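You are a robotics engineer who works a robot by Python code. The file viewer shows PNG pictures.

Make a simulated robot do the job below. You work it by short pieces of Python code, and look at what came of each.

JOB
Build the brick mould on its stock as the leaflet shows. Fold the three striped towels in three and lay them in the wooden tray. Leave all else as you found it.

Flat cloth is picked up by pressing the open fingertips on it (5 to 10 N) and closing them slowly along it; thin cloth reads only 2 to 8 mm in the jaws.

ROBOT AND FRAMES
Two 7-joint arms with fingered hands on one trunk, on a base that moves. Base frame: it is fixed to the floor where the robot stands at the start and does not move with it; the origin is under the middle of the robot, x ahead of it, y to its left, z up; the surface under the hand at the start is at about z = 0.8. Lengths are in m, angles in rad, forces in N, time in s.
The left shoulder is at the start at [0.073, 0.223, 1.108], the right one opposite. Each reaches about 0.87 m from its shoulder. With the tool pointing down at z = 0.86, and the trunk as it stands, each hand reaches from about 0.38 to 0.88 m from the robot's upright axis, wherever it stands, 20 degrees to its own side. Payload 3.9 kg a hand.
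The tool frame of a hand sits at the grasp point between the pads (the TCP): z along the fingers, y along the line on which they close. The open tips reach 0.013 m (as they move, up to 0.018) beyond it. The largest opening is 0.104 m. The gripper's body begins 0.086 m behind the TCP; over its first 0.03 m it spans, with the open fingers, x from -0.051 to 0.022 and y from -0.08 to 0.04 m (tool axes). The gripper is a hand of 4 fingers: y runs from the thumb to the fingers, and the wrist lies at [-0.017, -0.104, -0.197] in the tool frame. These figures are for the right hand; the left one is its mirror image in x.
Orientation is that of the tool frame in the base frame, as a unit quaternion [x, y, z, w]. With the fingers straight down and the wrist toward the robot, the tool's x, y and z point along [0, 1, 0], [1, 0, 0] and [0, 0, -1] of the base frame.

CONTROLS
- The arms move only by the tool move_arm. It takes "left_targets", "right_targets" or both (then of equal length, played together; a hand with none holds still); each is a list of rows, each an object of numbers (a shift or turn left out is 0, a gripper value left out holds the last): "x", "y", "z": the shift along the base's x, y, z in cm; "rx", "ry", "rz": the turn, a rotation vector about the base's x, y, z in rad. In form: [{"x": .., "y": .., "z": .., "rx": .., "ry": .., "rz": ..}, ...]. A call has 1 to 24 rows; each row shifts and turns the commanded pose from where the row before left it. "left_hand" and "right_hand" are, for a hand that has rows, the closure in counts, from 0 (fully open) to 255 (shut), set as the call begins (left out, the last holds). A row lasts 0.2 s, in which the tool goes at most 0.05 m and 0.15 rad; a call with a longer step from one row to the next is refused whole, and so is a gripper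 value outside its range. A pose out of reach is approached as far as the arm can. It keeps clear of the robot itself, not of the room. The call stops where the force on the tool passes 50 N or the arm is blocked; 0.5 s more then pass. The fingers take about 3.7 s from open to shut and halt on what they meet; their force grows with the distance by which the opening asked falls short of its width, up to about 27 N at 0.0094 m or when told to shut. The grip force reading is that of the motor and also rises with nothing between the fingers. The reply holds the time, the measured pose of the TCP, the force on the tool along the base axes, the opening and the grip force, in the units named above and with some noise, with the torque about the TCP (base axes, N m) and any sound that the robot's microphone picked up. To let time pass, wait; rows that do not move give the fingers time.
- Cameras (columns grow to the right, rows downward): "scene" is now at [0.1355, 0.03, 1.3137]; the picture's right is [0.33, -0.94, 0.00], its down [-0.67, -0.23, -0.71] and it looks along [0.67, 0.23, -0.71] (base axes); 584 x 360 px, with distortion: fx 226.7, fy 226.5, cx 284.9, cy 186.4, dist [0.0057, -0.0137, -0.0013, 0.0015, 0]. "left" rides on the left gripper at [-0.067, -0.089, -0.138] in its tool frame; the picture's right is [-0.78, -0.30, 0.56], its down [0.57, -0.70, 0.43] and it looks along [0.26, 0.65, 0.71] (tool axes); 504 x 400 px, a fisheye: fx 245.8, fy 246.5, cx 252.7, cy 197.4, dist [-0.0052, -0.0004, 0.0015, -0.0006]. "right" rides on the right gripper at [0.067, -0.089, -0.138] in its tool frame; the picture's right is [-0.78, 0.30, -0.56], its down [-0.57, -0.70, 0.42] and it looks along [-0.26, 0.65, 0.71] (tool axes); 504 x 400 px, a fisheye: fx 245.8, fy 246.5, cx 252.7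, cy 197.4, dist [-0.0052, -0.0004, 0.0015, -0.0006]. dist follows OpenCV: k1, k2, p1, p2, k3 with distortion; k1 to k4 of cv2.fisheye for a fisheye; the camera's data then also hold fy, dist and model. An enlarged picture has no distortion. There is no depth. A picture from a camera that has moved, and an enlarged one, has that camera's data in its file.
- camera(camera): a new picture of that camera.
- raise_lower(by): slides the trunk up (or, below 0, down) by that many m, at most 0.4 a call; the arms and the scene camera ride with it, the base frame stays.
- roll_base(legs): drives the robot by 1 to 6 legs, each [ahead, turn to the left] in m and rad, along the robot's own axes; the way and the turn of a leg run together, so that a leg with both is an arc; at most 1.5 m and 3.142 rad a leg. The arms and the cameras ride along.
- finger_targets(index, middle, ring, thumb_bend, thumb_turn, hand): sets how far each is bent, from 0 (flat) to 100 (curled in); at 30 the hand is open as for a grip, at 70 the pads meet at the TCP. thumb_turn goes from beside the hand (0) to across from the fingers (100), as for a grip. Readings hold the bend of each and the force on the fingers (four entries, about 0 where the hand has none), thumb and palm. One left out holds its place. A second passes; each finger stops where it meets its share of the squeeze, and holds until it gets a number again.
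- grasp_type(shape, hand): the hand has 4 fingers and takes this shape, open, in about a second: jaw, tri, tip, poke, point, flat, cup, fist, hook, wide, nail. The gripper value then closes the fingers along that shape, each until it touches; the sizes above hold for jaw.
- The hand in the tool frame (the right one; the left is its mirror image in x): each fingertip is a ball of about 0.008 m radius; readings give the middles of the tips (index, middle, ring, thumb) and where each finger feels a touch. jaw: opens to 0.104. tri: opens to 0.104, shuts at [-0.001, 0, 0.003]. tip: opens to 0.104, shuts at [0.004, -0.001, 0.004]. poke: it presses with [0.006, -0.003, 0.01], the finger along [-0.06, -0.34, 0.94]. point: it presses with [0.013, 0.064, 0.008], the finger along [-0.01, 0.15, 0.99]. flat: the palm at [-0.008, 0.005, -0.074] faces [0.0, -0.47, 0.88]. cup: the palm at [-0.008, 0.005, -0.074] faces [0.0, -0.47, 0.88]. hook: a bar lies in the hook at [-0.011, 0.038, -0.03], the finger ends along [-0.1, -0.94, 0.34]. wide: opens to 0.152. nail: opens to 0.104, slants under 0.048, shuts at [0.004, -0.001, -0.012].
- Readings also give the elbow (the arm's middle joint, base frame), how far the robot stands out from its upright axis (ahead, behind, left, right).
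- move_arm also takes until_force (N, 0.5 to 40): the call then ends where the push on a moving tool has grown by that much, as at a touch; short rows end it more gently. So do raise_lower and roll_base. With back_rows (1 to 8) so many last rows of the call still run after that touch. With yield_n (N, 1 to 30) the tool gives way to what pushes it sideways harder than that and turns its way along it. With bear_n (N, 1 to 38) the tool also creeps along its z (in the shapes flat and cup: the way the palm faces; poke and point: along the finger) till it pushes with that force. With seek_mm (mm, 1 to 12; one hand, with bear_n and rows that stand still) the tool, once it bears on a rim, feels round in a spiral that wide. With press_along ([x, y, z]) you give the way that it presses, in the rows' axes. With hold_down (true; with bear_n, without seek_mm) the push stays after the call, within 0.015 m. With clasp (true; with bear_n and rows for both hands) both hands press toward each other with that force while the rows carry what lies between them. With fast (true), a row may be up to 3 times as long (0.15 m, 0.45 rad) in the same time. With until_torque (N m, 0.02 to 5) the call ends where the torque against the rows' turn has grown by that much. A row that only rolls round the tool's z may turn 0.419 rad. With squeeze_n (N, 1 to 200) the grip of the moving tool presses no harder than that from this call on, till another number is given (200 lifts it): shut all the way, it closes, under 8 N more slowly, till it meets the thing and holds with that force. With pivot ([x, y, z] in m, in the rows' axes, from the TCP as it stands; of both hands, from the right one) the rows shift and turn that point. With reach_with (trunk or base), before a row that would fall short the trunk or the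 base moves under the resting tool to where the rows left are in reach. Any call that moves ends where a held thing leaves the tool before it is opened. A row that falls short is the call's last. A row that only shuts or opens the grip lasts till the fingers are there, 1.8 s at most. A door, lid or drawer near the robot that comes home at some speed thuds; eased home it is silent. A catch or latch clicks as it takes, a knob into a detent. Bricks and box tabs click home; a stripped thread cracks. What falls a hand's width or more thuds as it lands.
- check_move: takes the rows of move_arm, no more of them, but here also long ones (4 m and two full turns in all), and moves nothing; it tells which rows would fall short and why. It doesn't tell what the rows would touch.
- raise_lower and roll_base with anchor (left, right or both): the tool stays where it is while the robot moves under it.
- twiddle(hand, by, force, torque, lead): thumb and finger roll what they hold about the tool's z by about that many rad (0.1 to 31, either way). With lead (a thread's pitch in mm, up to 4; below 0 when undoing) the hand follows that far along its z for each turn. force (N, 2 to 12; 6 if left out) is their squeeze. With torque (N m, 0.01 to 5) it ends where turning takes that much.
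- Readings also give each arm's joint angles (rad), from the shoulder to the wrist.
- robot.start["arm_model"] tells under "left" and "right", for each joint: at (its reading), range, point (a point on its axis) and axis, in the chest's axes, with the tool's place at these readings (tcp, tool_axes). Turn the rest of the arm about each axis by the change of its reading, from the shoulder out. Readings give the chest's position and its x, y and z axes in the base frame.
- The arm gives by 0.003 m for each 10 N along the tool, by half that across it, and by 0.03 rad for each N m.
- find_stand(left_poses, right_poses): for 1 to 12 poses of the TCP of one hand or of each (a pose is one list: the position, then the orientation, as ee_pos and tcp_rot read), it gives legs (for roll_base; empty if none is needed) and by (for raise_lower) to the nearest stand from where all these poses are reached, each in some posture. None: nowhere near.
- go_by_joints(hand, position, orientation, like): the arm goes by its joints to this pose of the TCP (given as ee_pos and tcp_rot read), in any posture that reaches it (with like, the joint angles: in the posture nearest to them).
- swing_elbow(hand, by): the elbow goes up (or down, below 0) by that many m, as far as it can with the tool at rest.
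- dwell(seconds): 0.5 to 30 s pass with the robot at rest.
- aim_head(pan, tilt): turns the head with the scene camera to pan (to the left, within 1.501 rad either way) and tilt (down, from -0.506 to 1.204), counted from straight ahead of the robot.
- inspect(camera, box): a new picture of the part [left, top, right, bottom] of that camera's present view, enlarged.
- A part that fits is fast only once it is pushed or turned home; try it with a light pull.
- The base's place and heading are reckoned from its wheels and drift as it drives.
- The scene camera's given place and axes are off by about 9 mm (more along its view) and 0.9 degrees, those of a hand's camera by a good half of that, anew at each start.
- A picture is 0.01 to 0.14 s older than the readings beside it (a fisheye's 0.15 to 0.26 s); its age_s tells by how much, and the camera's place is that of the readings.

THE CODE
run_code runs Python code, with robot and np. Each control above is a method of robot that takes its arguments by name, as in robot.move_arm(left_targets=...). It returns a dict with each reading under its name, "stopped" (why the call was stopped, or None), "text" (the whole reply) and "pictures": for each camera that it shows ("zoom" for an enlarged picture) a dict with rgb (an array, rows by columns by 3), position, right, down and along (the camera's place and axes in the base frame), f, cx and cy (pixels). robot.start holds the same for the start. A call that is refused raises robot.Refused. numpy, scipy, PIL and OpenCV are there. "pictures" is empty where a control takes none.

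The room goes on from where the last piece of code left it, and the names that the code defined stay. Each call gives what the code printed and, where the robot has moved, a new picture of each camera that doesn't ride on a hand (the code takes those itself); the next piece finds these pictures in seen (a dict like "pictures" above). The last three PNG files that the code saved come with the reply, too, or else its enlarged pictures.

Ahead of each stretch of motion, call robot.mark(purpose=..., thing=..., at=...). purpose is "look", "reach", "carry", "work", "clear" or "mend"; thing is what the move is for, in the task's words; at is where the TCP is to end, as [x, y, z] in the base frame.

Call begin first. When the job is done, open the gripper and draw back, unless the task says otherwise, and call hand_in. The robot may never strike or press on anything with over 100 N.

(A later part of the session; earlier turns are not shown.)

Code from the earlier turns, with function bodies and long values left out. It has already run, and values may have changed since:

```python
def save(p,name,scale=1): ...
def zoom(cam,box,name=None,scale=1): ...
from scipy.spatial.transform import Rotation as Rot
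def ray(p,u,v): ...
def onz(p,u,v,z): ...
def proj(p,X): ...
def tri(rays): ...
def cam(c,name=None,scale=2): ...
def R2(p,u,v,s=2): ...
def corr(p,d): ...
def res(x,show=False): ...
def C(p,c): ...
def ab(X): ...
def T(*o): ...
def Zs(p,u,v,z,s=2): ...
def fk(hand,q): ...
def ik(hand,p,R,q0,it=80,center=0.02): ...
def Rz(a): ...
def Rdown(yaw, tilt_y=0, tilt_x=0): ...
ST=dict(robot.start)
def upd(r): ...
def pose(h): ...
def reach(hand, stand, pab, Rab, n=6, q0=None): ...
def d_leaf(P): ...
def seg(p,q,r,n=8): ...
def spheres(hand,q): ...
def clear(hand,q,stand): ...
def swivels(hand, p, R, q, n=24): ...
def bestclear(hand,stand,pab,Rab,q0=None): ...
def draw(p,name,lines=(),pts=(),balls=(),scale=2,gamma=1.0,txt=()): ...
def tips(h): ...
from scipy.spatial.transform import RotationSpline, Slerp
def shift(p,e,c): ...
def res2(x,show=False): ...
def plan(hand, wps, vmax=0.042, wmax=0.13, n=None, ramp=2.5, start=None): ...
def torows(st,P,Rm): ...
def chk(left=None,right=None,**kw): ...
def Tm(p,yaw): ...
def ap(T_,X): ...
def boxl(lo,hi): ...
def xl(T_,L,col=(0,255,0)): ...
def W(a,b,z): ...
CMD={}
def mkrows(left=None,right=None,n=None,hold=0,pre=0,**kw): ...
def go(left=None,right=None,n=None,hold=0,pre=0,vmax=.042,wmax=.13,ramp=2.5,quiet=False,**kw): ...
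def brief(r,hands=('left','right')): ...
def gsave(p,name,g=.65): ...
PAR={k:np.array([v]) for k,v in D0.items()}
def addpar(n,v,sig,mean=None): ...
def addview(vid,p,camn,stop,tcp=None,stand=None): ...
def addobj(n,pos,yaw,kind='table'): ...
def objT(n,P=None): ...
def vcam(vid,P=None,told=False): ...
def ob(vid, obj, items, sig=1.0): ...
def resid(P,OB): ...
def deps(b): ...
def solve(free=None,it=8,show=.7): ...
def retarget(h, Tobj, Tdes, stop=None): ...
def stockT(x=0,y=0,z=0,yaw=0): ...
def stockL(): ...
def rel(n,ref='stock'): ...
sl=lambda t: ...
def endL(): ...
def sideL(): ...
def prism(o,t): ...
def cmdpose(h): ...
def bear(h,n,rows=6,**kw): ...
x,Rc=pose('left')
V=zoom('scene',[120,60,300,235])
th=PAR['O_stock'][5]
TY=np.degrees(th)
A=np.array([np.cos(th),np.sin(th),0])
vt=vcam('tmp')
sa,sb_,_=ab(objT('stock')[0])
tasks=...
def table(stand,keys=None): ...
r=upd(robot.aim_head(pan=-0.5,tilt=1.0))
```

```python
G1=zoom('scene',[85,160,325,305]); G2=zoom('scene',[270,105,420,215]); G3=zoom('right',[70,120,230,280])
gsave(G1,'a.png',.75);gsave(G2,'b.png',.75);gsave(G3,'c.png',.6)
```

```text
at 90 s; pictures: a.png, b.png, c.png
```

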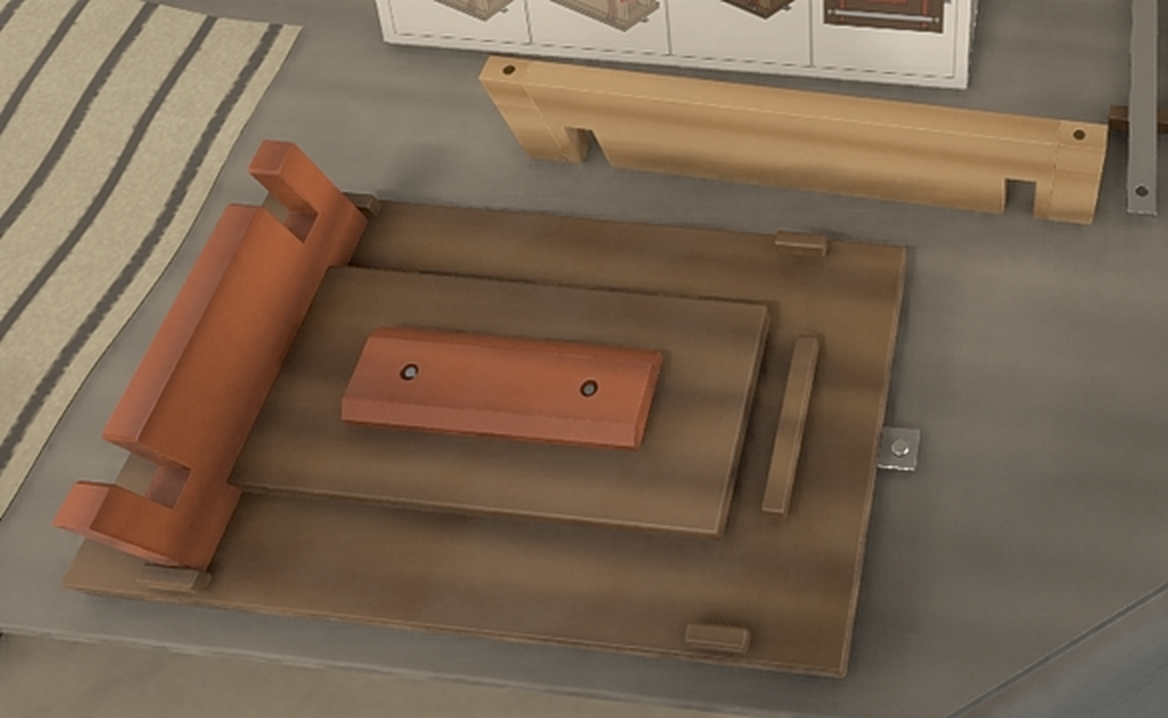

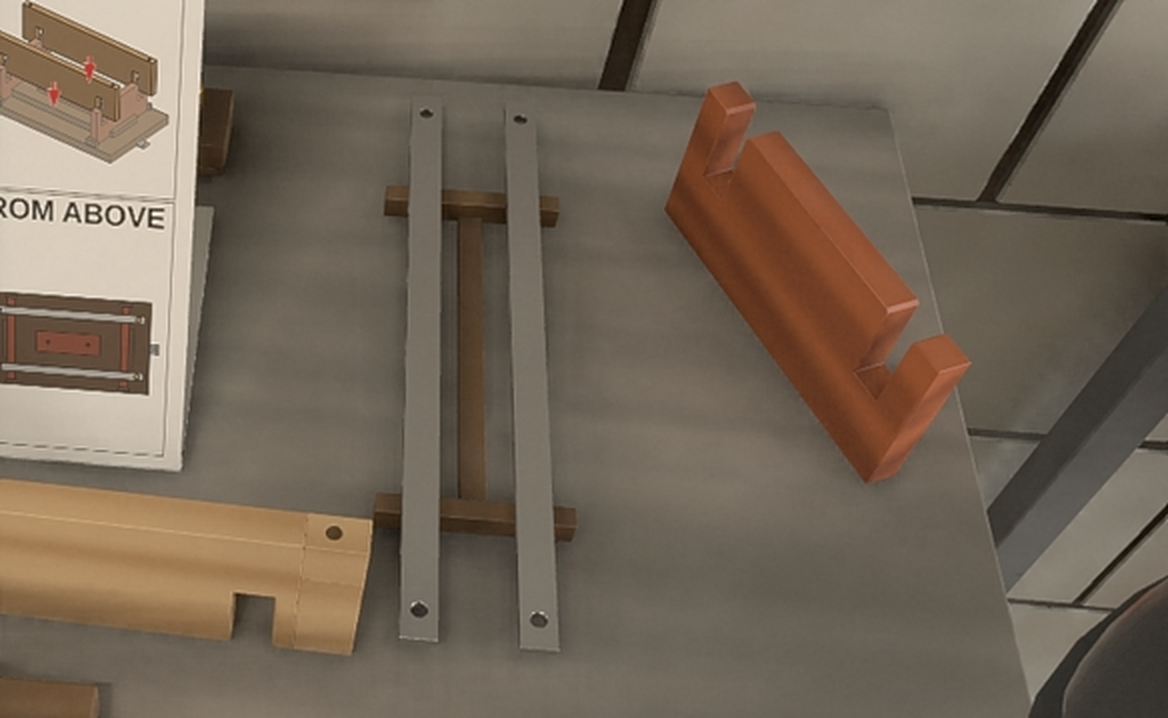

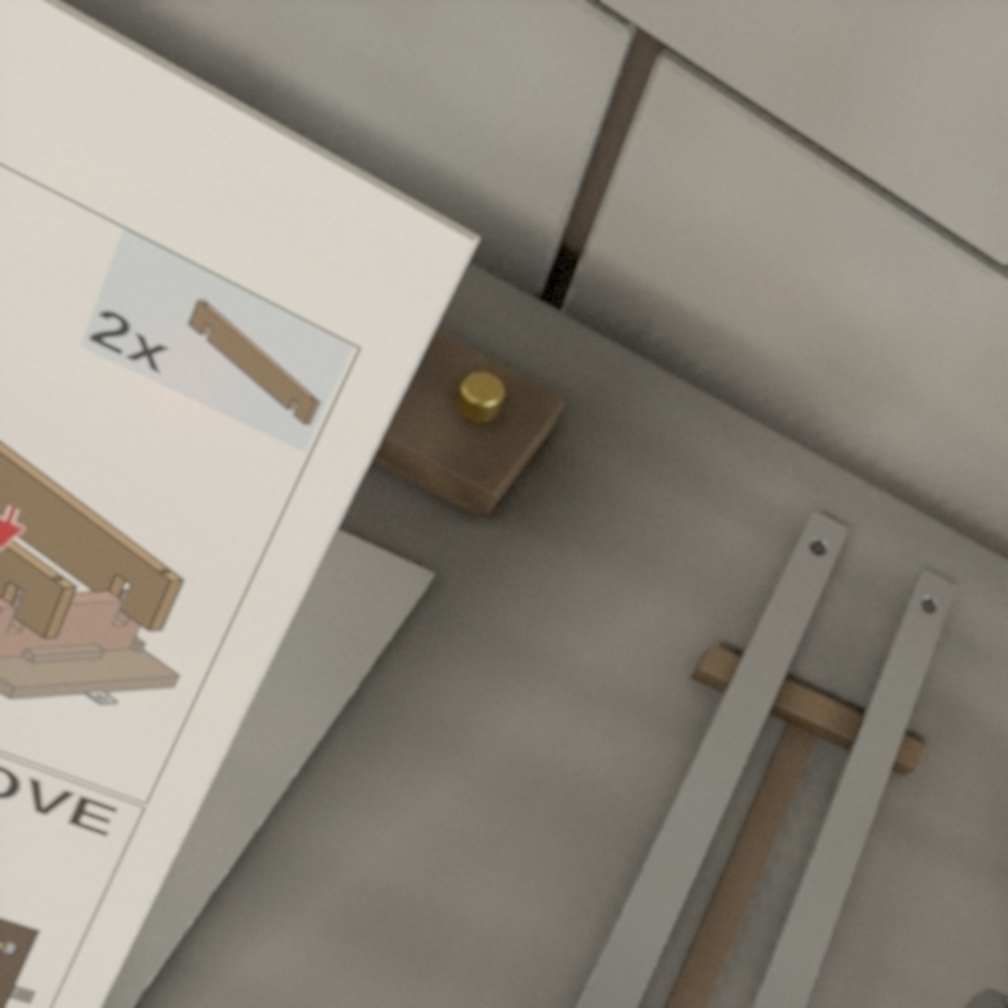

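```python
STAND='1'; addpar('B_1',[0,0,0],[.02,.02,.03])
def av(vid,p,c,stop): addview(vid,p,c,stop,stand=STAND)
av('G1',G1,'scene','S2');av('G2',G2,'scene','S2');av('G3',G3,'right','R1')
ob('G1','stock',{'sW,-sL,sH':(907,246),'-sW,-sL,sH':(844,673),'-sW,sL,sH':(62,586),'pW,-pL,pH':(768,306),'-pW,-pL,pH':(721,532),'0,-sy,sZ':(900,446),'0,dS,dH':(410,372),'0,-dS,dH':(589,388),'-cW,-cI,cH':(762,510),'-cW,-cO,cH':(784,512)})
ob('G1','s1',{'gS,0,gH':(509,69),'-gS,0,gH':(1079,134)}); ob('G1','barA',{'-gS,0,bZ':(1141.5,191)})
ob('G1','eLft',{'-eL,eT,eH':(52,524),'-eL,-eT,eH':(87,529),'eL,eT,eH':(264,140),'eL,-eT,eH':(294,142),'eO,-eT,eD':(317,215),'eI,-eT,eD':(304,241),'-eO,-eT,eD':(174,507),'-eI,-eT,eD':(190,470)})
ob('G2','barA',{'-gS,0,bZ':(419,609),'gS,0,bZ':(426.5,113)}); ob('G2','barB',{'-gS,0,bZ':(539,620),'gS,0,bZ':(520,119)}); ob('G2','s1',{'-gS,0,gH':(334,533)})
ob('G2','e2',{'eL,eT,0':(666,209),'eL,eT,eH':(711,86),'eL,-eT,eH':(738,81),'-eL,eT,0':(869,483),'-eL,eT,eH':(939,371),'-eL,-eT,eH':(970,364),'-eI,eT,eD':(856,371)})
ob('G3','barA',{'gS,0,bZ':(818,547)}); ob('G3','barB',{'gS,0,bZ':(929,604)})
solve(show=1.4); print(PAR['B_1'],rel('eLft'),PAR['E_R1'])
def told(X,R=None,stop=None):
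    # world place -> as the robot tells it at this stand
    b=PAR['B_'+STAND]; Rb=Rz(-b[2]); X=Rb@(np.array(X,float)-[b[0],b[1],0])
    if stop: X=X-PAR['E_'+stop][:3]
    return X if R is None else (X,Rb@R)
def world(X,stop=None):
    b=PAR['B_'+STAND]; X=np.array(X,float)+(PAR['E_'+stop][:3] if stop else 0); return Rz(b[2])@X+[b[0],b[1],0]
def retarget(h,Tobj,Tdes,stop=None):
    x,Rc=cmdpose(h); To=told(Tobj[0],Tobj[1],stop); Td=told(Tdes[0],Tdes[1],stop); dR=Td[1]@To[1].T
    return Td[0]+dR@(x-To[0]),dR@Rc
def WT(a,b,z,yaw=None,ty=0,tx=0):
    # table coordinates -> told pose
    return told(W(a,b,z)) if yaw is None else told(W(a,b,z),Rdown(TY+yaw,ty,tx))
g3=vcam('G3'); pzz=shift(corr(zoom.__globals__['pz'],np.zeros(6)),np.zeros(6),np.zeros(3))
print('block',ab(Zs(g3,487,516,.8)),[ (z,ab(Zs(g3,489,487,z)),ab(Zs(g3,566,404,z))) for z in(.825,.83)],'pin',[ab(Zs(g3,482,388,z)) for z in(.85,.86)],'leaf',ab(Zs(g3,481,238,1.066)),'stand',ab(Zs(g3,435,573,.803)))
a2,b2,_=ab(objT('e2')[0]); y2=np.degrees(PAR['O_e2'][5])-TY
wp=[WT(a2-.003,b2+.04,1.0,y2-90+12),WT(a2+.002,b2+.001,.92,y2-90)]
chk(right=wp)
r=go(right=wp,right_hand=90,hold=1)
V=zoom('right',[100,120,370,390]); av('b1',V,'right','R2'); draw(vcam('b1'),'a.png',lines=xl(objT('e2'),endL()),gamma=.8)
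```

```text
n 302 rms mm 0.58 [('pl', 'tool', '0.531919,0.388628,1.023722', np.float64(1.7)), ('H1s', 'stock', '-sW,-sL,sH', np.float64(1.9)), ('a1', 'stock', '-cW,cO,cH', np.float64(1.4)), ('a1', 'stock', 'cW,cO,cH', np.float64(1.8)), ('a1s', 'stock', '-pW,-pL,pH', np.float64(2.0)), ('G1', 'stock', 'sW,-sL,sH', np.float64(1.4)), ('G1', 'stock', '-sW,-sL,sH', np.float64(1.8)), ('G1', 'stock', '-pW,-pL,pH', np.float64(1.8))]
[-0.0016  0.0013 -0.0019] (array([  0.6, 142.3,  19.7]), array([-0.42, -0.44, -0.02])) [-0.0022 -0.0018 -0.0011 -0.0013  0.0036 -0.0029]
block [0.9925 0.0315 0.8   ] [(0.825, array([0.9917, 0.0343, 0.825 ]), array([1.038, 0.029, 0.825])), (0.83, array([0.9893, 0.0338, 0.83  ]), array([1.035 , 0.0286, 0.83  ]))] pin [array([1.013 , 0.0526, 0.85  ]), array([1.0074, 0.051 , 0.86  ])] leaf [0.9191 0.0342 1.066 ] stand [0.9622 0.0346 0.803 ]
rows [11]
every row is in reach
right fingertips at the last pose, as now bent (base frame): [[0.985, -0.132, 0.917], [0.967, -0.146, 0.916], [0.948, -0.161, 0.92], [0.905, -0.043, 0.919]]
t 93.1 stopped: None
  right pos [0.9401, -0.0919, 0.9194] F [-2.7, -0.2, -3.6] M [-0.17, -0.56, 0.08] open 0.0681 grip 0.1 ff [0.1, 0.1, 0.0, 0.0, 0.0, 0.1]
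at 93 s; pictures: scene, a.png
```

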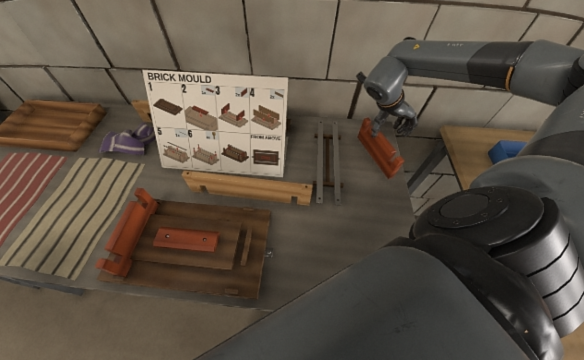

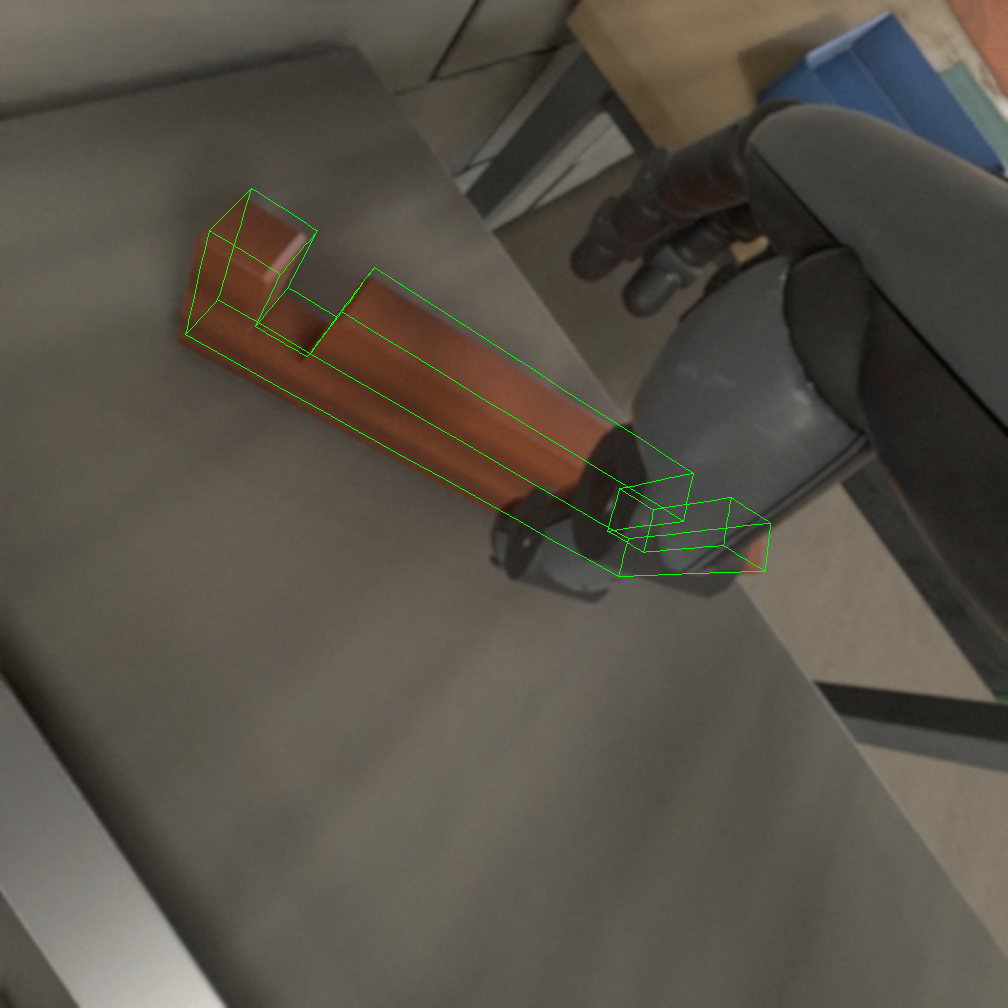

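```python
ob('b1','e2',{'eL,eT,0':(179,339),'eL,eT,eH':(203,236),'eL,-eT,eH':(246,193),'eI,eT,eD':(303,361),'-eL,eT,eH':(763,575)},1.5); solve(free=['E_R2'],show=1.4); print(PAR['E_R2'])
t2_,R2e=objT('e2'); gp,Rg=told(t2_+R2e@[.003,-.001,.064],Rdown(TY+y2-90),'R2')
r=go(right=[(gp,Rg)],vmax=.014,right_hand=170,quiet=True); print(ST['right_opening'],ST['right_finger forces'],ST['right_ee_pos'])
r=upd(robot.move_arm(right_targets=[dict(z=0.)]*3,right_hand=255,squeeze_n=22)); brief(r,['right'])
V=zoom('right',[80,100,350,370]); av('b2',V,'right','R2'); draw(vcam('b2'),'a.png',lines=xl(objT('e2'),endL()),gamma=.8)
```

```text
n 5 rms mm 0.21 []
[ 0.0008 -0.0015  0.0004 -0.0022  0.0008 -0.0028]
0.034 [0.0, 0.1, 0.0, 0.1, 0.1, 0.0] [0.9413, -0.0908, 0.8633]
t 96.9 stopped: None
  right pos [0.9412, -0.0907, 0.8635] F [-2.3, -0.7, -3.7] M [-0.12, -0.58, 0.1] open 0.0092 grip 21.8 ff [13.0, 5.4, 3.4, 0.0, 21.6, 0.0]
  > right_mean force: [-2.36, -0.5, -3.59]
  > right_touch: [[0.0078, 0.006, 0.0038], [-0.0102, 0.0058, 0.003], [-0.0299, 0.0056, 0.0002], [0.0002, -0.0121, 0.003]]
at 97 s; pictures: scene, a.png
```

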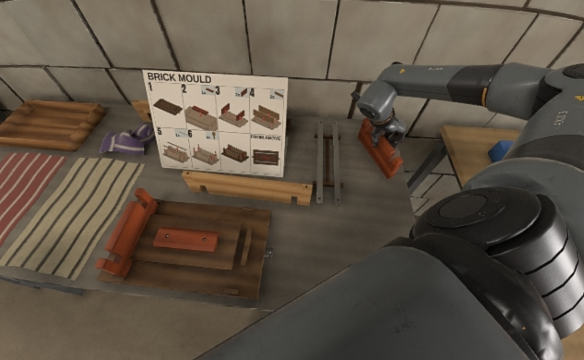

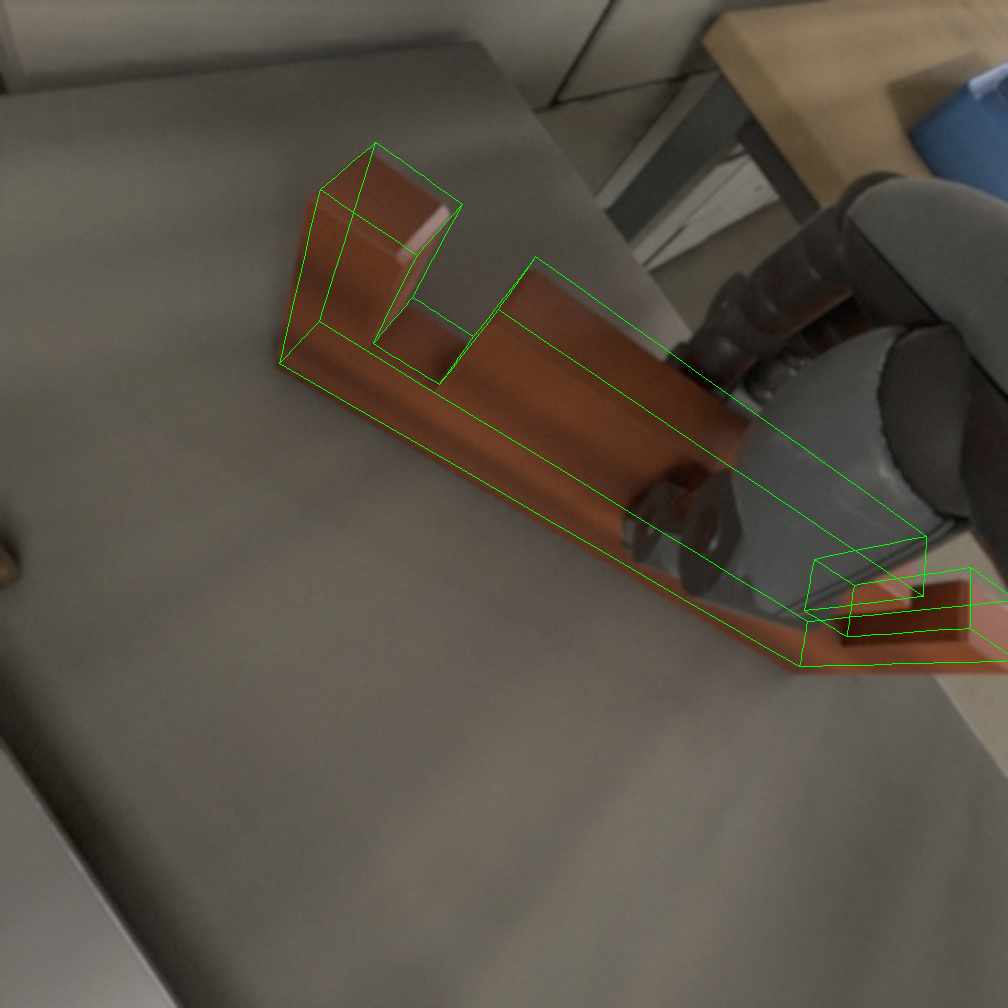

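```python
x,Rc=cmdpose('right'); Th=(t2_+R2e@[0,.002,0],R2e)
xa,Ra=retarget('right',Th,stockT(y=-.1413,z=.047),'R2')
robot.mark(purpose='carry',thing='second red end board into the right groove of the stock',at=[float(xa[0]),float(xa[1]),.885])
Rm=Rot.from_matrix([Rc,Ra]); sl=lambda t:Slerp([0,1],Rm)(t).as_matrix()
wp=[(x+[-.006,.004,.045],Rc),(WT(.78,-.16,.975),sl(.4)),(WT(.56,.08,.975),sl(.95)),(xa+[0.003,-.003,.025],Ra),(xa,Ra)]
chk(right=wp)
r=go(right=wp,hold=2); print(ST['right_joint angles'],ST['right_elbow'])
H1=zoom('right',[60,90,280,310]); H2=zoom('right',[210,230,400,400]); H1s=zoom('scene',[170,185,330,310])
gsave(H1,'a.png');gsave(H2,'b.png');gsave(H1s,'c.png')
```

```text
rows [18]
every row is in reach
right fingertips at the last pose, as now bent (base frame): [[0.497, 0.211, 0.907], [0.478, 0.206, 0.907], [0.46, 0.203, 0.911], [0.483, 0.237, 0.908]]
t 101.0 stopped: None
  right pos [0.4864, 0.2201, 0.9099] F [-2.9, -0.4, -6.5] M [-0.3, -0.54, 0.14] open 0.0089 grip 21.9 ff [13.4, 5.1, 2.5, 0.0, 21.1, 0.1]
  > right_mean force: [-2.83, -0.32, -6.82]
  > right_touch: [[0.0081, 0.0059, 0.0048], [-0.0107, 0.0062, 0.0036], [-0.0293, 0.0049, 0.0001], [-0.0003, -0.0114, 0.0032]]
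[1.559, 0.538, -1.754, 1.672, -1.29, 1.681, 0.396] [0.6609, 0.0909, 1.2499]
at 101 s; pictures: scene, a.png, b.png, c.png
```

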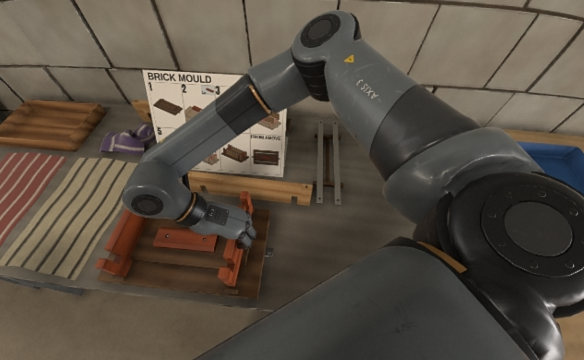

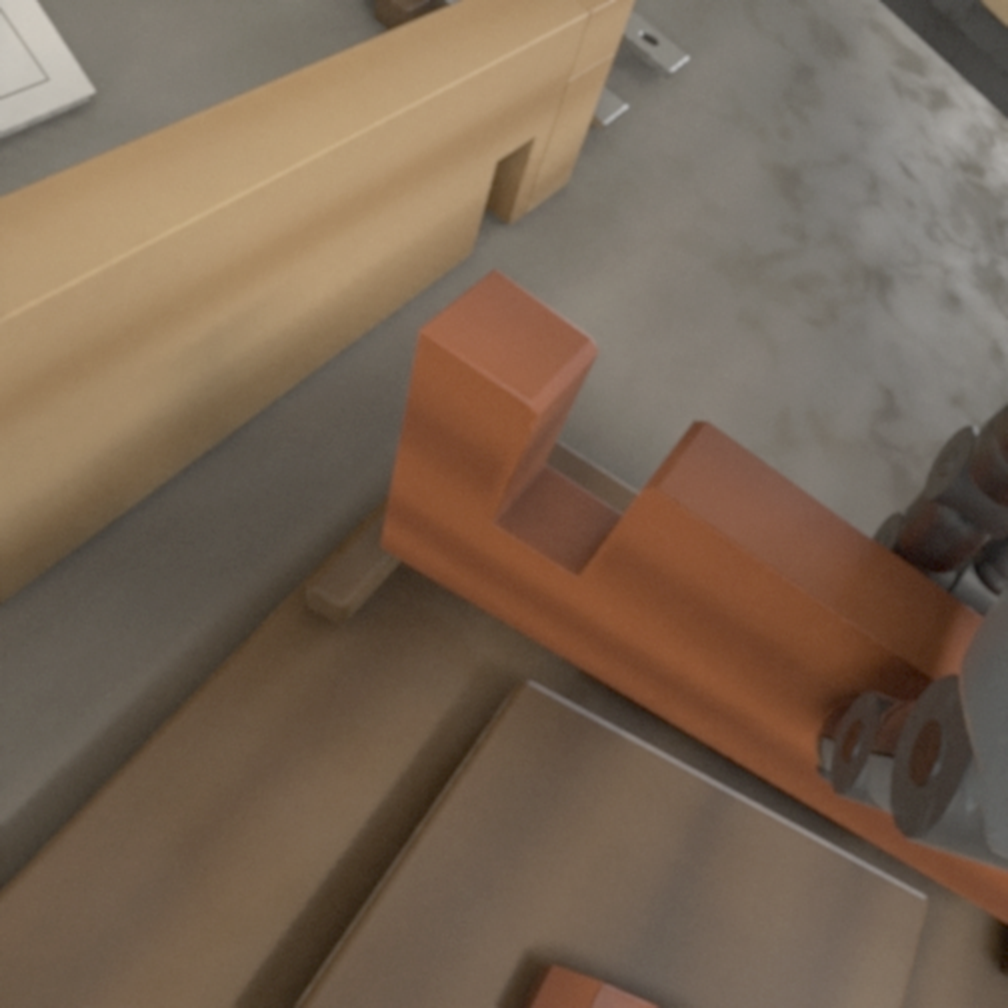

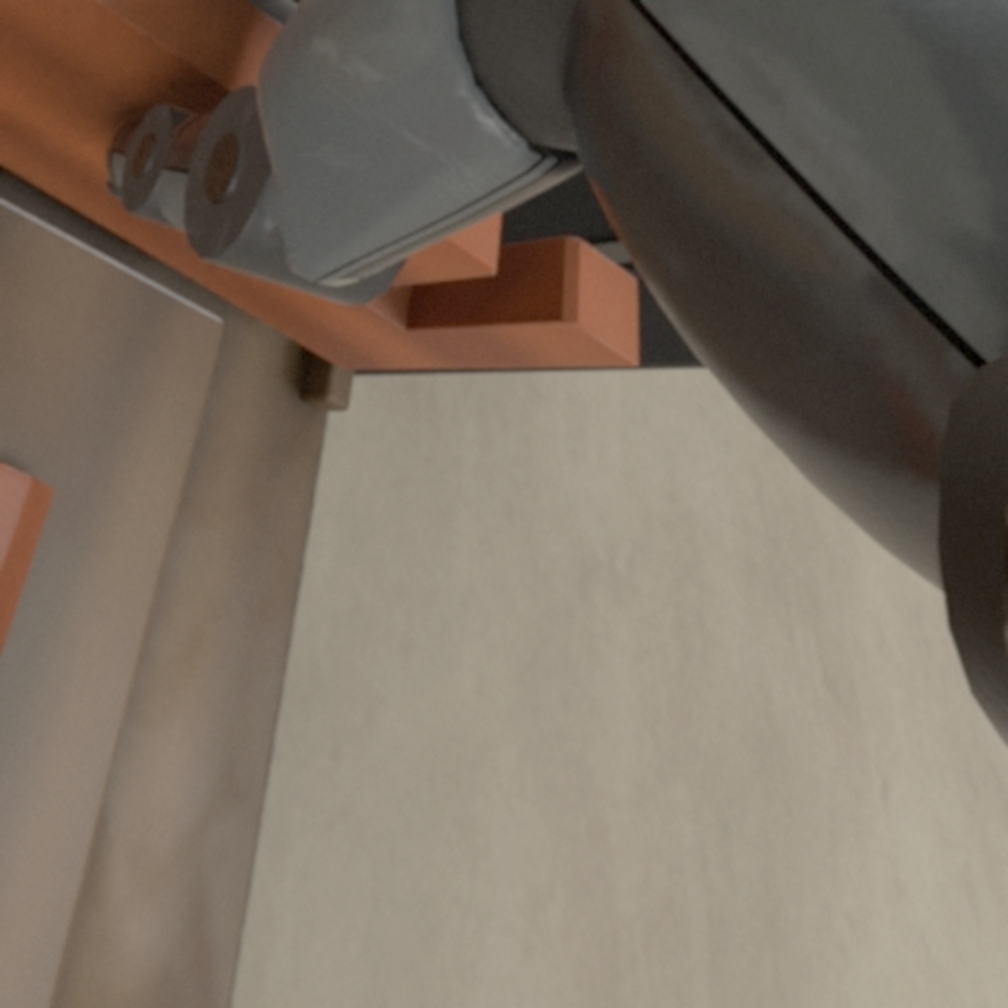

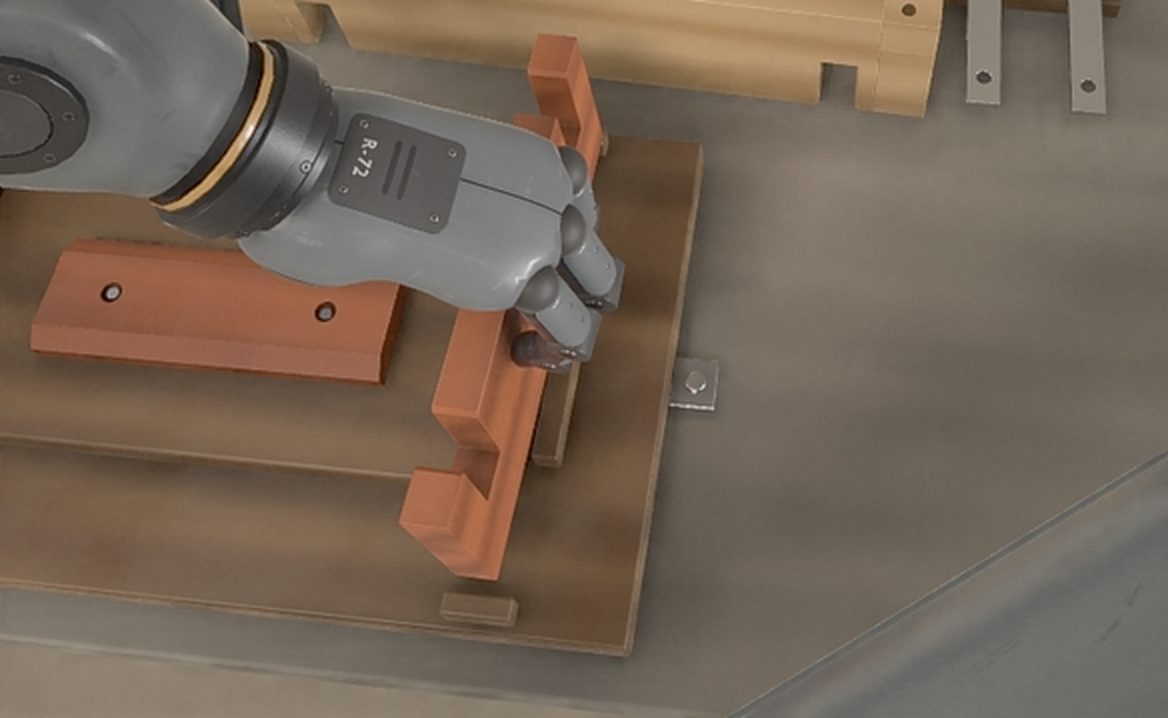

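```python
av('c1',H1,'right','R3');av('c2',H2,'right','R3');av('c1s',H1s,'scene','S2')
addobj('e2H',stockT(y=-.1413,z=.047)[0],TY,'free')
ob('c1','e2H',{'eL,eT,0':(381,547),'eL,eT,eH':(419,331),'eL,-eT,eH':(497,269),'eO,eT,eD':(497,523),'eI,eT,eD':(580,574),'eO,-eT,eD':(548,465),'eI,-eT,eD':(622,515)},.7)
ob('c1','stock',{'pW,-pL,pH':(529,680),'-pW,-pL,pH':(927,897),'tO,-t1,tH':(303,588),'tI,-t1,tH':(343,609)})
ob('c1','s1',{'-gO,gT,gD':(533,138),'-gI,gT,gD':(497,162),'-gL,gT,0':(568,184)}); ob('c1','barB',{'-gS,0,bZ':(650,39)})
ob('c2','e2H',{'-eL,eT,0':(353,371),'-eL,eT,eH':(639,366),'-eL,-eT,eH':(639,279),'-eO,eT,eD':(407,328)},.7)
ob('c2','stock',{'-pW,-pL,pH':(222,321),'-tO,-t1,tH':(348,409)}); ob('c2','kick',{'-kL,kW,0':(54,491)})
ob('c1s','e2H',{'eL,eT,eH':(538,34),'eL,-eT,eH':(576,37),'-eL,eT,eH':(399,522),'-eL,-eT,eH':(447,529),'-eL,eT,0':(457,576),'-eL,-eT,0':(497,579)})
ob('c1s','stock',{'sW,-sL,sH':(701,143),'-sW,-sL,sH':(630,651),'0,-sy,sZ':(695,381),'0,dS,dH':(113,293),'0,-dS,dH':(326,312),'-cW,-cO,cH':(557,461)})
ob('c1s','s1',{'-gS,0,gH':(909,9)}); ob('c1s','barA',{'-gS,0,bZ':(984,77)}); ob('c1s','barB',{'-gS,0,bZ':(1088,86)})
solve(show=1.5); print(rel('e2H'),PAR['E_R3'])
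t_,ang=rel('e2H')
assert abs(t_[0])<7 and abs(t_[1]+141.3)<7 and abs(ang).max()<5
xa,Ra=retarget('right',objT('e2H'),stockT(y=-.1413,z=.041),'R3')
r=go(right=[(xa,Ra)],n=3,quiet=True)
r=go(right=[(xa-[0,0,.024],Ra)],vmax=.0035,ramp=1,until_force=5); print('expected z',xa[2]-.0201)
V=zoom('scene',[170,185,330,310]); gsave(V,'a.png')
```

```text
n 344 rms mm 0.59 [('pl', 'tool', '0.531919,0.388628,1.023722', np.float64(1.8)), ('pr', 'tool', '0.443108,-0.051234,1.036276', np.float64(1.7)), ('H1s', 'stock', '-sW,-sL,sH', np.float64(1.9)), ('a1', 'stock', 'cW,cO,cH', np.float64(1.8)), ('a1s', 'stock', '-pW,-pL,pH', np.float64(1.9)), ('G1', 'stock', 'sW,-sL,sH', np.float64(1.5)), ('G1', 'stock', '-sW,-sL,sH', np.float64(1.8)), ('G1', 'stock', '-pW,-pL,pH', np.float64(2.0)), ('c2', 'e2H', '-eL,eT,0', np.float64(1.6)), ('c1s', 'stock', '-sW,-sL,sH', np.float64(2.1))]
(array([   2.8, -145. ,   45.6]), array([-1.84,  0.69, -1.19])) [ 0.0032 -0.0024  0.0006 -0.0086 -0.0053 -0.0047]
t 103.9 stopped: stopped in row 6 (right hand): the force on the tool changed by as much as was asked; the commanded pose now lies on the row's line, as far along as the tool got
  right pos [0.4829, 0.222, 0.8936] F [0.2, 0.1, -1.5] M [0.01, -0.04, -0.01] open 0.0096 grip 21.6 ff [15.0, 4.7, 2.2, 0.0, 22.2, 0.0]
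  > right_touch: [[0.008, 0.0064, 0.0042], [-0.0107, 0.007, 0.0043], [-0.0299, 0.0045, 0.0016], [-0.0004, -0.0118, 0.003]]
expected z 0.8861127779950452
at 104 s; pictures: scene, a.png
```

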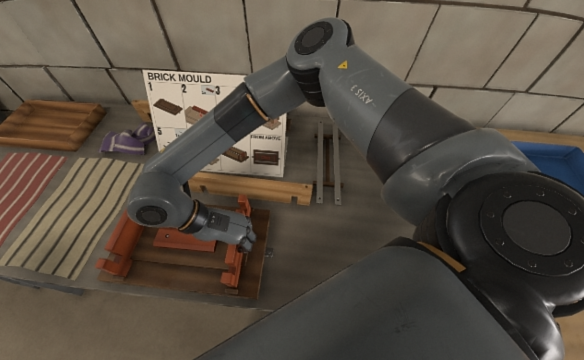

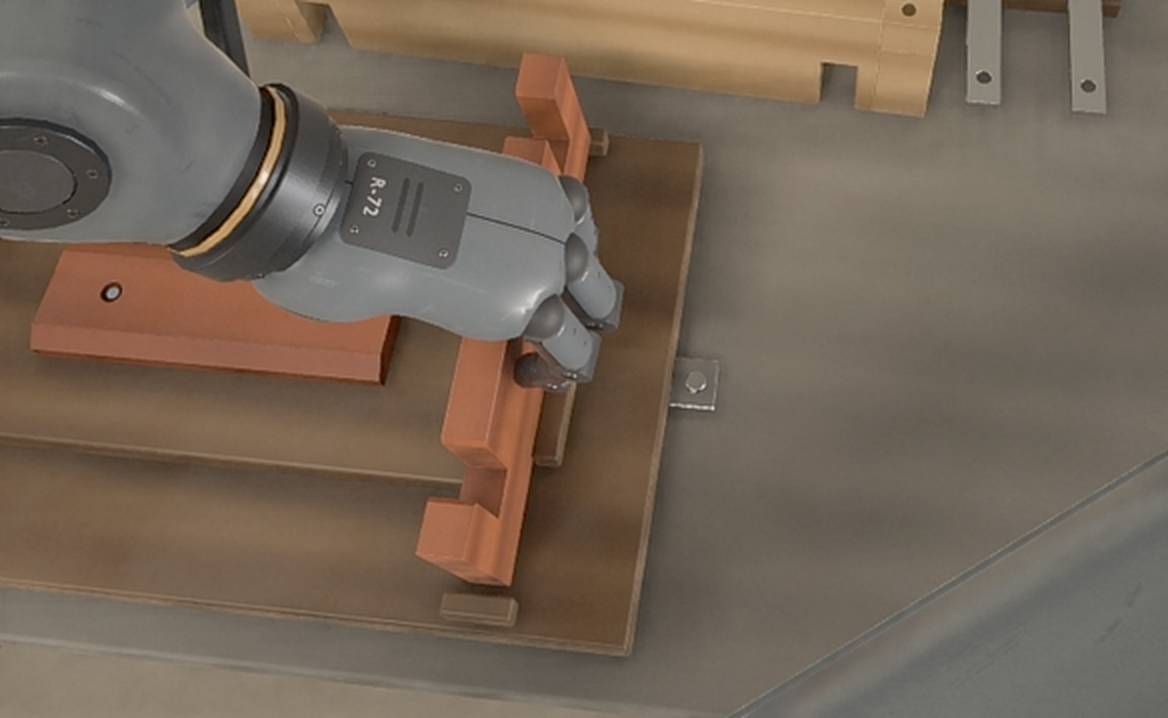

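```python
H1=zoom('right',[90,130,260,300]); H2=zoom('right',[250,240,370,360]); H1s=zoom('scene',[190,190,290,305])
gsave(H1,'a.png');gsave(H2,'b.png');gsave(H1s,'c.png')
```

```text
at 104 s; pictures: a.png, b.png, c.png
```

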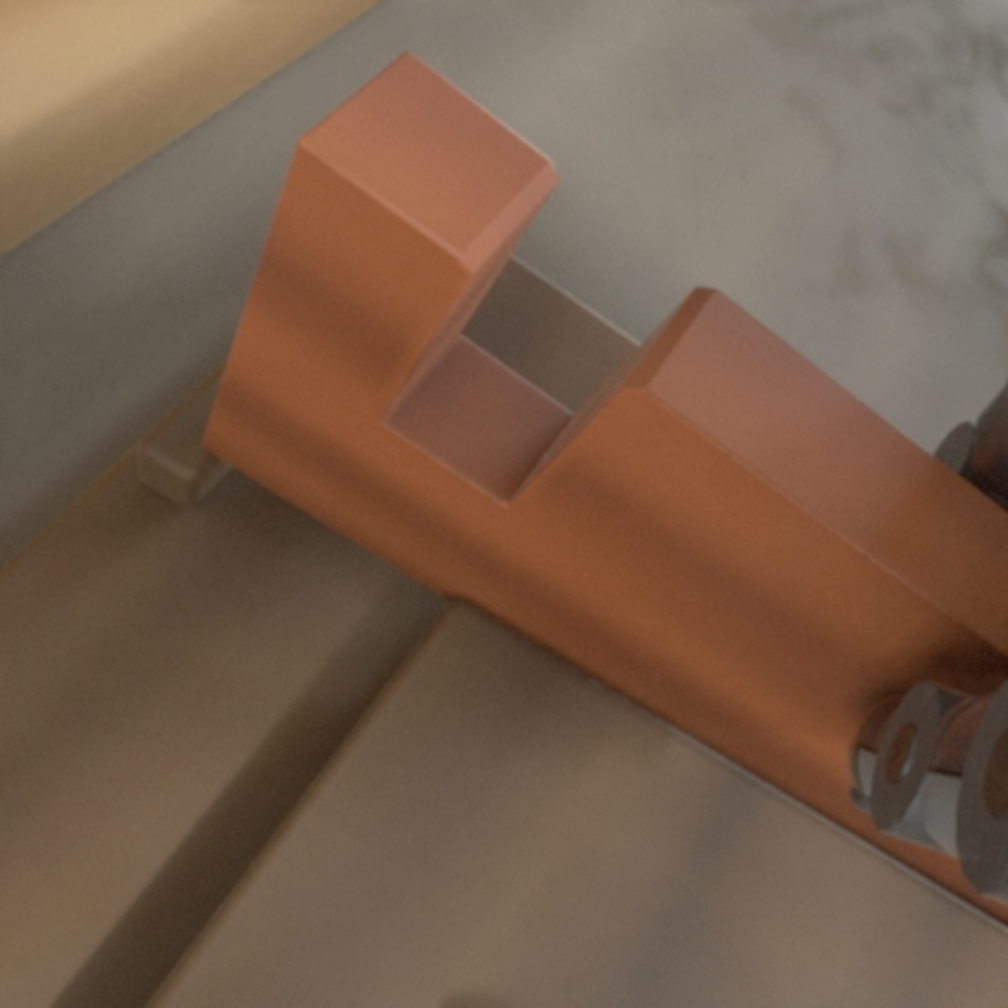

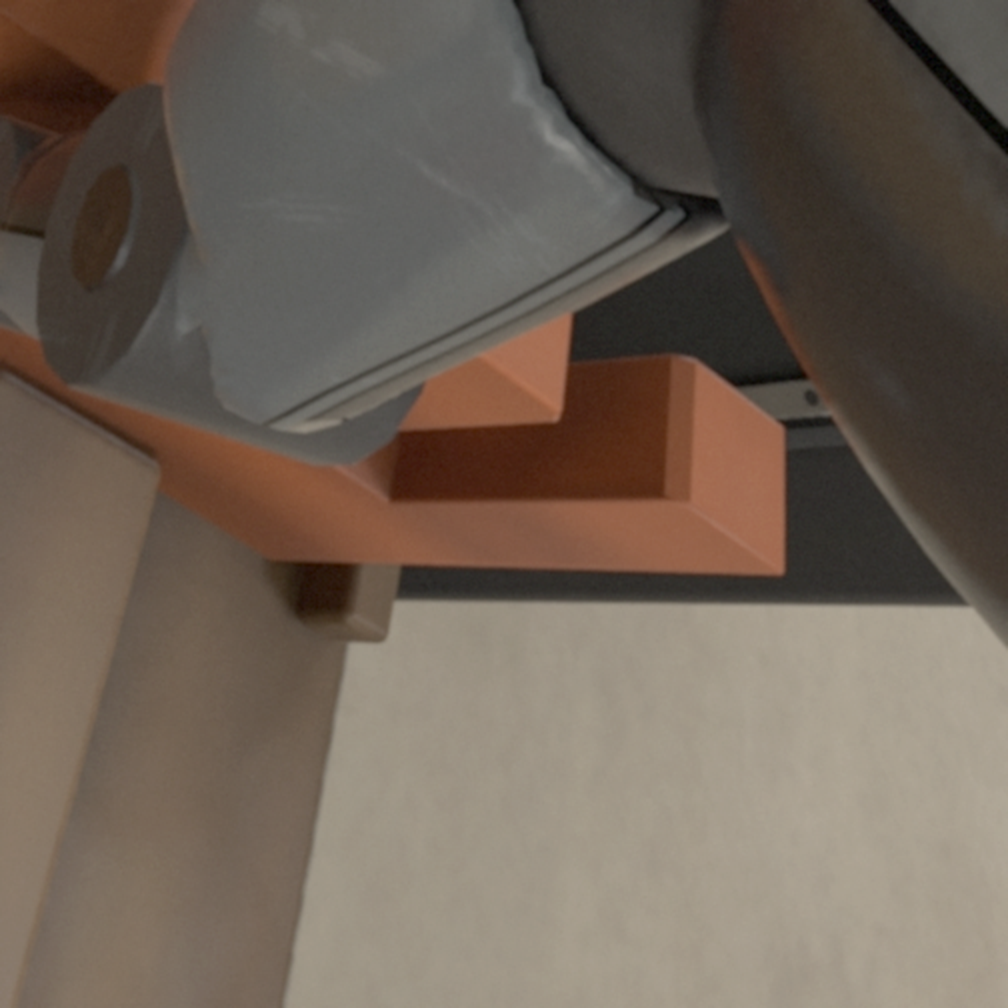

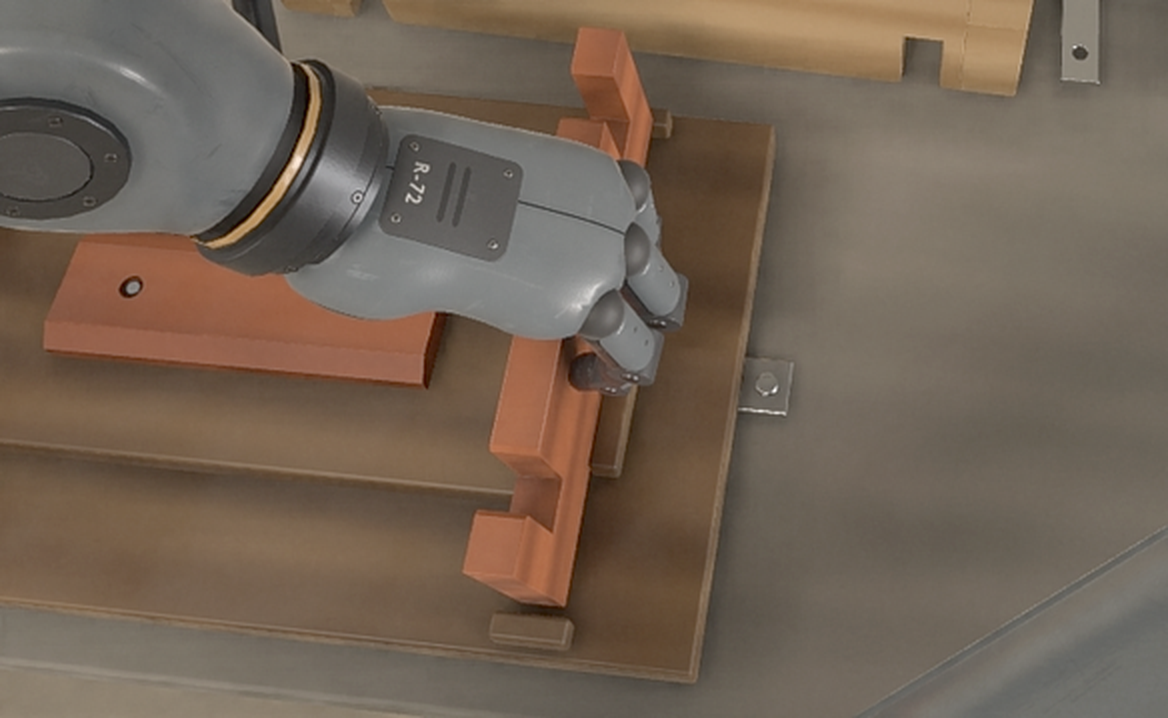

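```python
av('d1',H1,'right','R4');av('d2',H2,'right','R4');av('d1s',H1s,'scene','S2')
addobj('e2J',stockT(y=-.1413,z=.028)[0],TY,'free')
ob('d1','e2J',{'eL,eT,0':(203,444),'eL,eT,eH':(299,145),'eL,-eT,eH':(409,51),'eO,eT,eD':(382,422),'eI,eT,eD':(510,504),'eO,-eT,eD':(461,333),'eI,-eT,eD':(573,415)},.7)
ob('d1','stock',{'pW,-pL,pH':(458,597),'tO,-t1,tH':(136,445),'tI,-t1,tH':(194,477),'tI,-t1,sH':(192,505)},.7)
ob('d2','e2J',{'-eL,eT,0':(267,559),'-eL,eT,eH':(785,575),'-eL,-eT,eH':(785,426),'-eO,eT,eD':(390,500)},.7)
ob('d2','stock',{'-pW,-pL,pH':(159,463),'-tO,-t1,tH':(387,641),'-tI,-t1,tH':(347,619)},.7)
ob('d1s','e2J',{'eL,eT,eH':(579,27),'eL,-eT,eH':(624,30),'-eL,eT,eH':(462,572),'-eL,-eT,eH':(521,579),'-eL,eT,0':(521,603),'-eL,-eT,0':(566,607)},.7)
ob('d1s','stock',{'-tI,-t1,tH':(492,613),'-tI,-t2,tH':(571,620),'0,-sy,sZ':(767,383),'0,dS,dH':(133,287),'tI,-t2,tH':(668,125)},.7)
solve(show=1.5); print(rel('e2J'),rel('e2H'),PAR['E_R4'],PAR['tI'],PAR['eL'])
```

```text
n 373 rms mm 0.59 [('pl', 'tool', '0.531919,0.388628,1.023722', np.float64(1.8)), ('pr', 'tool', '0.443108,-0.051234,1.036276', np.float64(1.8)), ('H1s', 'stock', '-sW,-sL,sH', np.float64(1.9)), ('a1', 'stock', 'cW,cO,cH', np.float64(1.8)), ('a1s', 'stock', '-pW,-pL,pH', np.float64(2.0)), ('G1', 'stock', 'sW,-sL,sH', np.float64(1.5)), ('G1', 'stock', '-sW,-sL,sH', np.float64(1.9)), ('G1', 'stock', '-pW,-pL,pH', np.float64(2.2)), ('c2', 'e2H', '-eL,eT,0', np.float64(1.7)), ('c1s', 'stock', '-sW,-sL,sH', np.float64(2.1))]
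(array([   4.2, -141. ,   28.7]), array([ 0.61, -4.11,  0.26])) (array([   2.7, -145.2,   45.5]), array([-1.84,  0.69, -1.21])) [ 0.0026 -0.0023  0.0002  0.0034 -0.0003 -0.001 ] [0.1063] [0.1042]
at 104 s; pictures: none, as the robot has not moved
```

```python
robot.mark(purpose='mend',thing='second red end board, off the rear stop',at=[float(xa[0]-.003),float(xa[1]),.886])
x,Rc=pose('right'); CMD.pop('right',None)
xa,Ra=retarget('right',objT('e2J'),stockT(x=-.0005,y=-.1413,z=.028),'R4')
r=go(right=[(x-.0035*A+[0,0,.0015],Rc),(xa,Ra)],n=5,quiet=True)
r=go(right=[(xa-[0,0,.011],Ra)],vmax=.0025,ramp=1,until_force=5); print('expected z',xa[2]-.0071)
V=zoom('scene',[190,190,290,305]); gsave(V,'a.png')
```

```text
t 106.8 stopped: stopped in row 6 (right hand): the force on the tool changed by as much as was asked; the commanded pose now lies on the row's line, as far along as the tool got
  right pos [0.4823, 0.2224, 0.8865] F [0.2, 0.0, -1.1] M [0.04, -0.05, 0.01] open 0.0092 grip 21.8 ff [14.9, 4.3, 3.1, 0.0, 22.2, 0.0]
  > right_touch: [[0.0083, 0.006, 0.0042], [-0.0106, 0.0055, 0.0038], [-0.0303, 0.0043, 0.0006], [-0.0001, -0.0123, 0.003]]
expected z 0.8858271682852711
at 107 s; pictures: scene, a.png
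```

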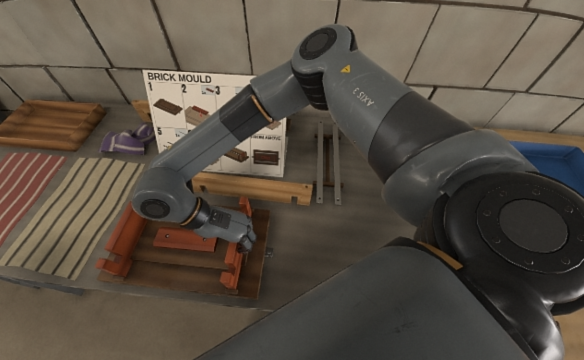

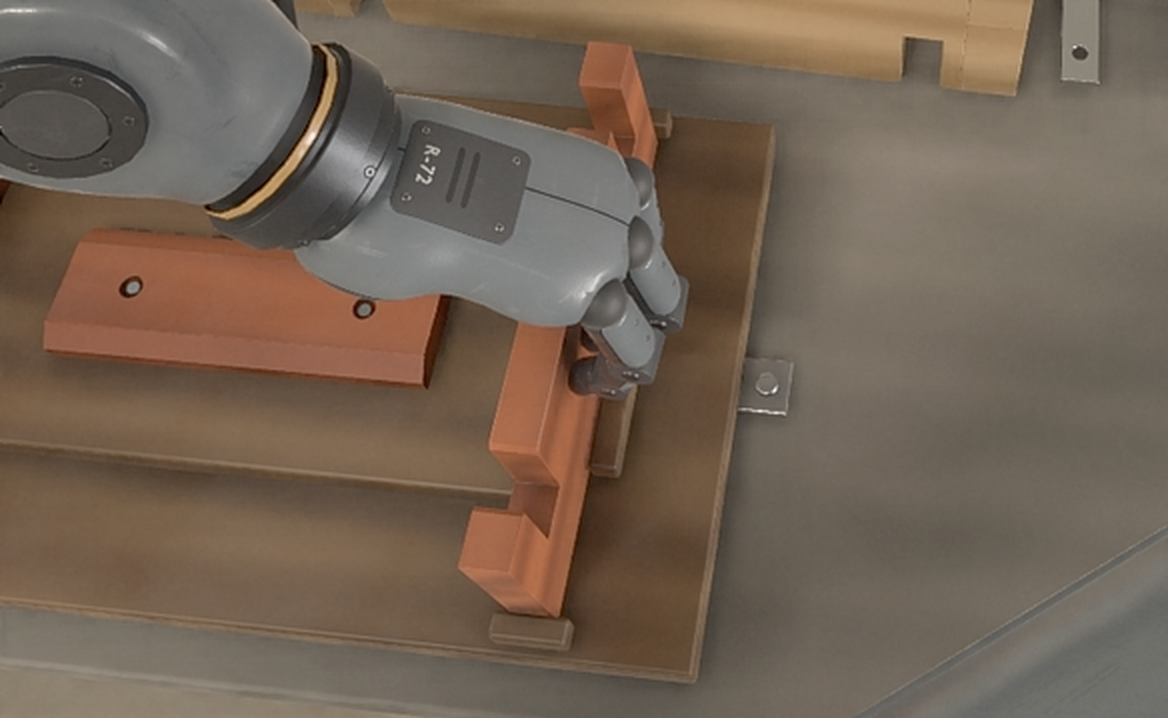

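```python
x,Rc=pose('right'); a1,b1,_=ab(objT('s1')[0]); y1=np.degrees(PAR['O_s1'][5])-TY-90
gp,Rg=WT(a1,b1+.006,.918,y1); gp=gp-PAR['E_R4'][:3]
robot.mark(purpose='clear',thing='second red end board',at=[float(x[0]),float(x[1]),.94])
Rm=Rot.from_matrix([Rc,Rg]); sl=lambda t:Slerp([0,1],Rm)(t).as_matrix()
wp=[(x+[0,0,.05],Rc),(WT(.60,.13,.96),sl(.55)),(gp+[-.004,0,.025],sl(.97)),(gp,Rg)]
robot.mark(purpose='reach',thing='first side board',at=[float(gp[0]),float(gp[1]),.867])
r=go(right=wp,pre=2,right_hand=150,hold=1); print(ST['right_joint angles'])
V=zoom('right',[20,60,400,400]); av('e1v',V,'right','R5'); PAR['E_R5'][:]=PAR['E_R4']; draw(vcam('e1v'),'a.png',lines=xl(objT('s1'),sideL())+xl(stockT(y=-.1413,z=.021),endL(),(0,255,255)),gamma=.8)
G1=zoom('scene',[85,150,325,305]); gsave(G1,'b.png',.75)
```

```text
t 112.3 stopped: None
  right pos [0.6452, 0.2775, 0.9172] F [2.0, 0.3, 3.5] M [-0.09, 0.52, 0.08] open 0.0396 grip 0.0 ff [0.1, 0.0, 0.1, 0.0, 0.1, 0.0]
[1.73, 0.878, -1.892, 1.913, -2.058, 1.318, -0.984]
at 112 s; pictures: scene, a.png, b.png
```

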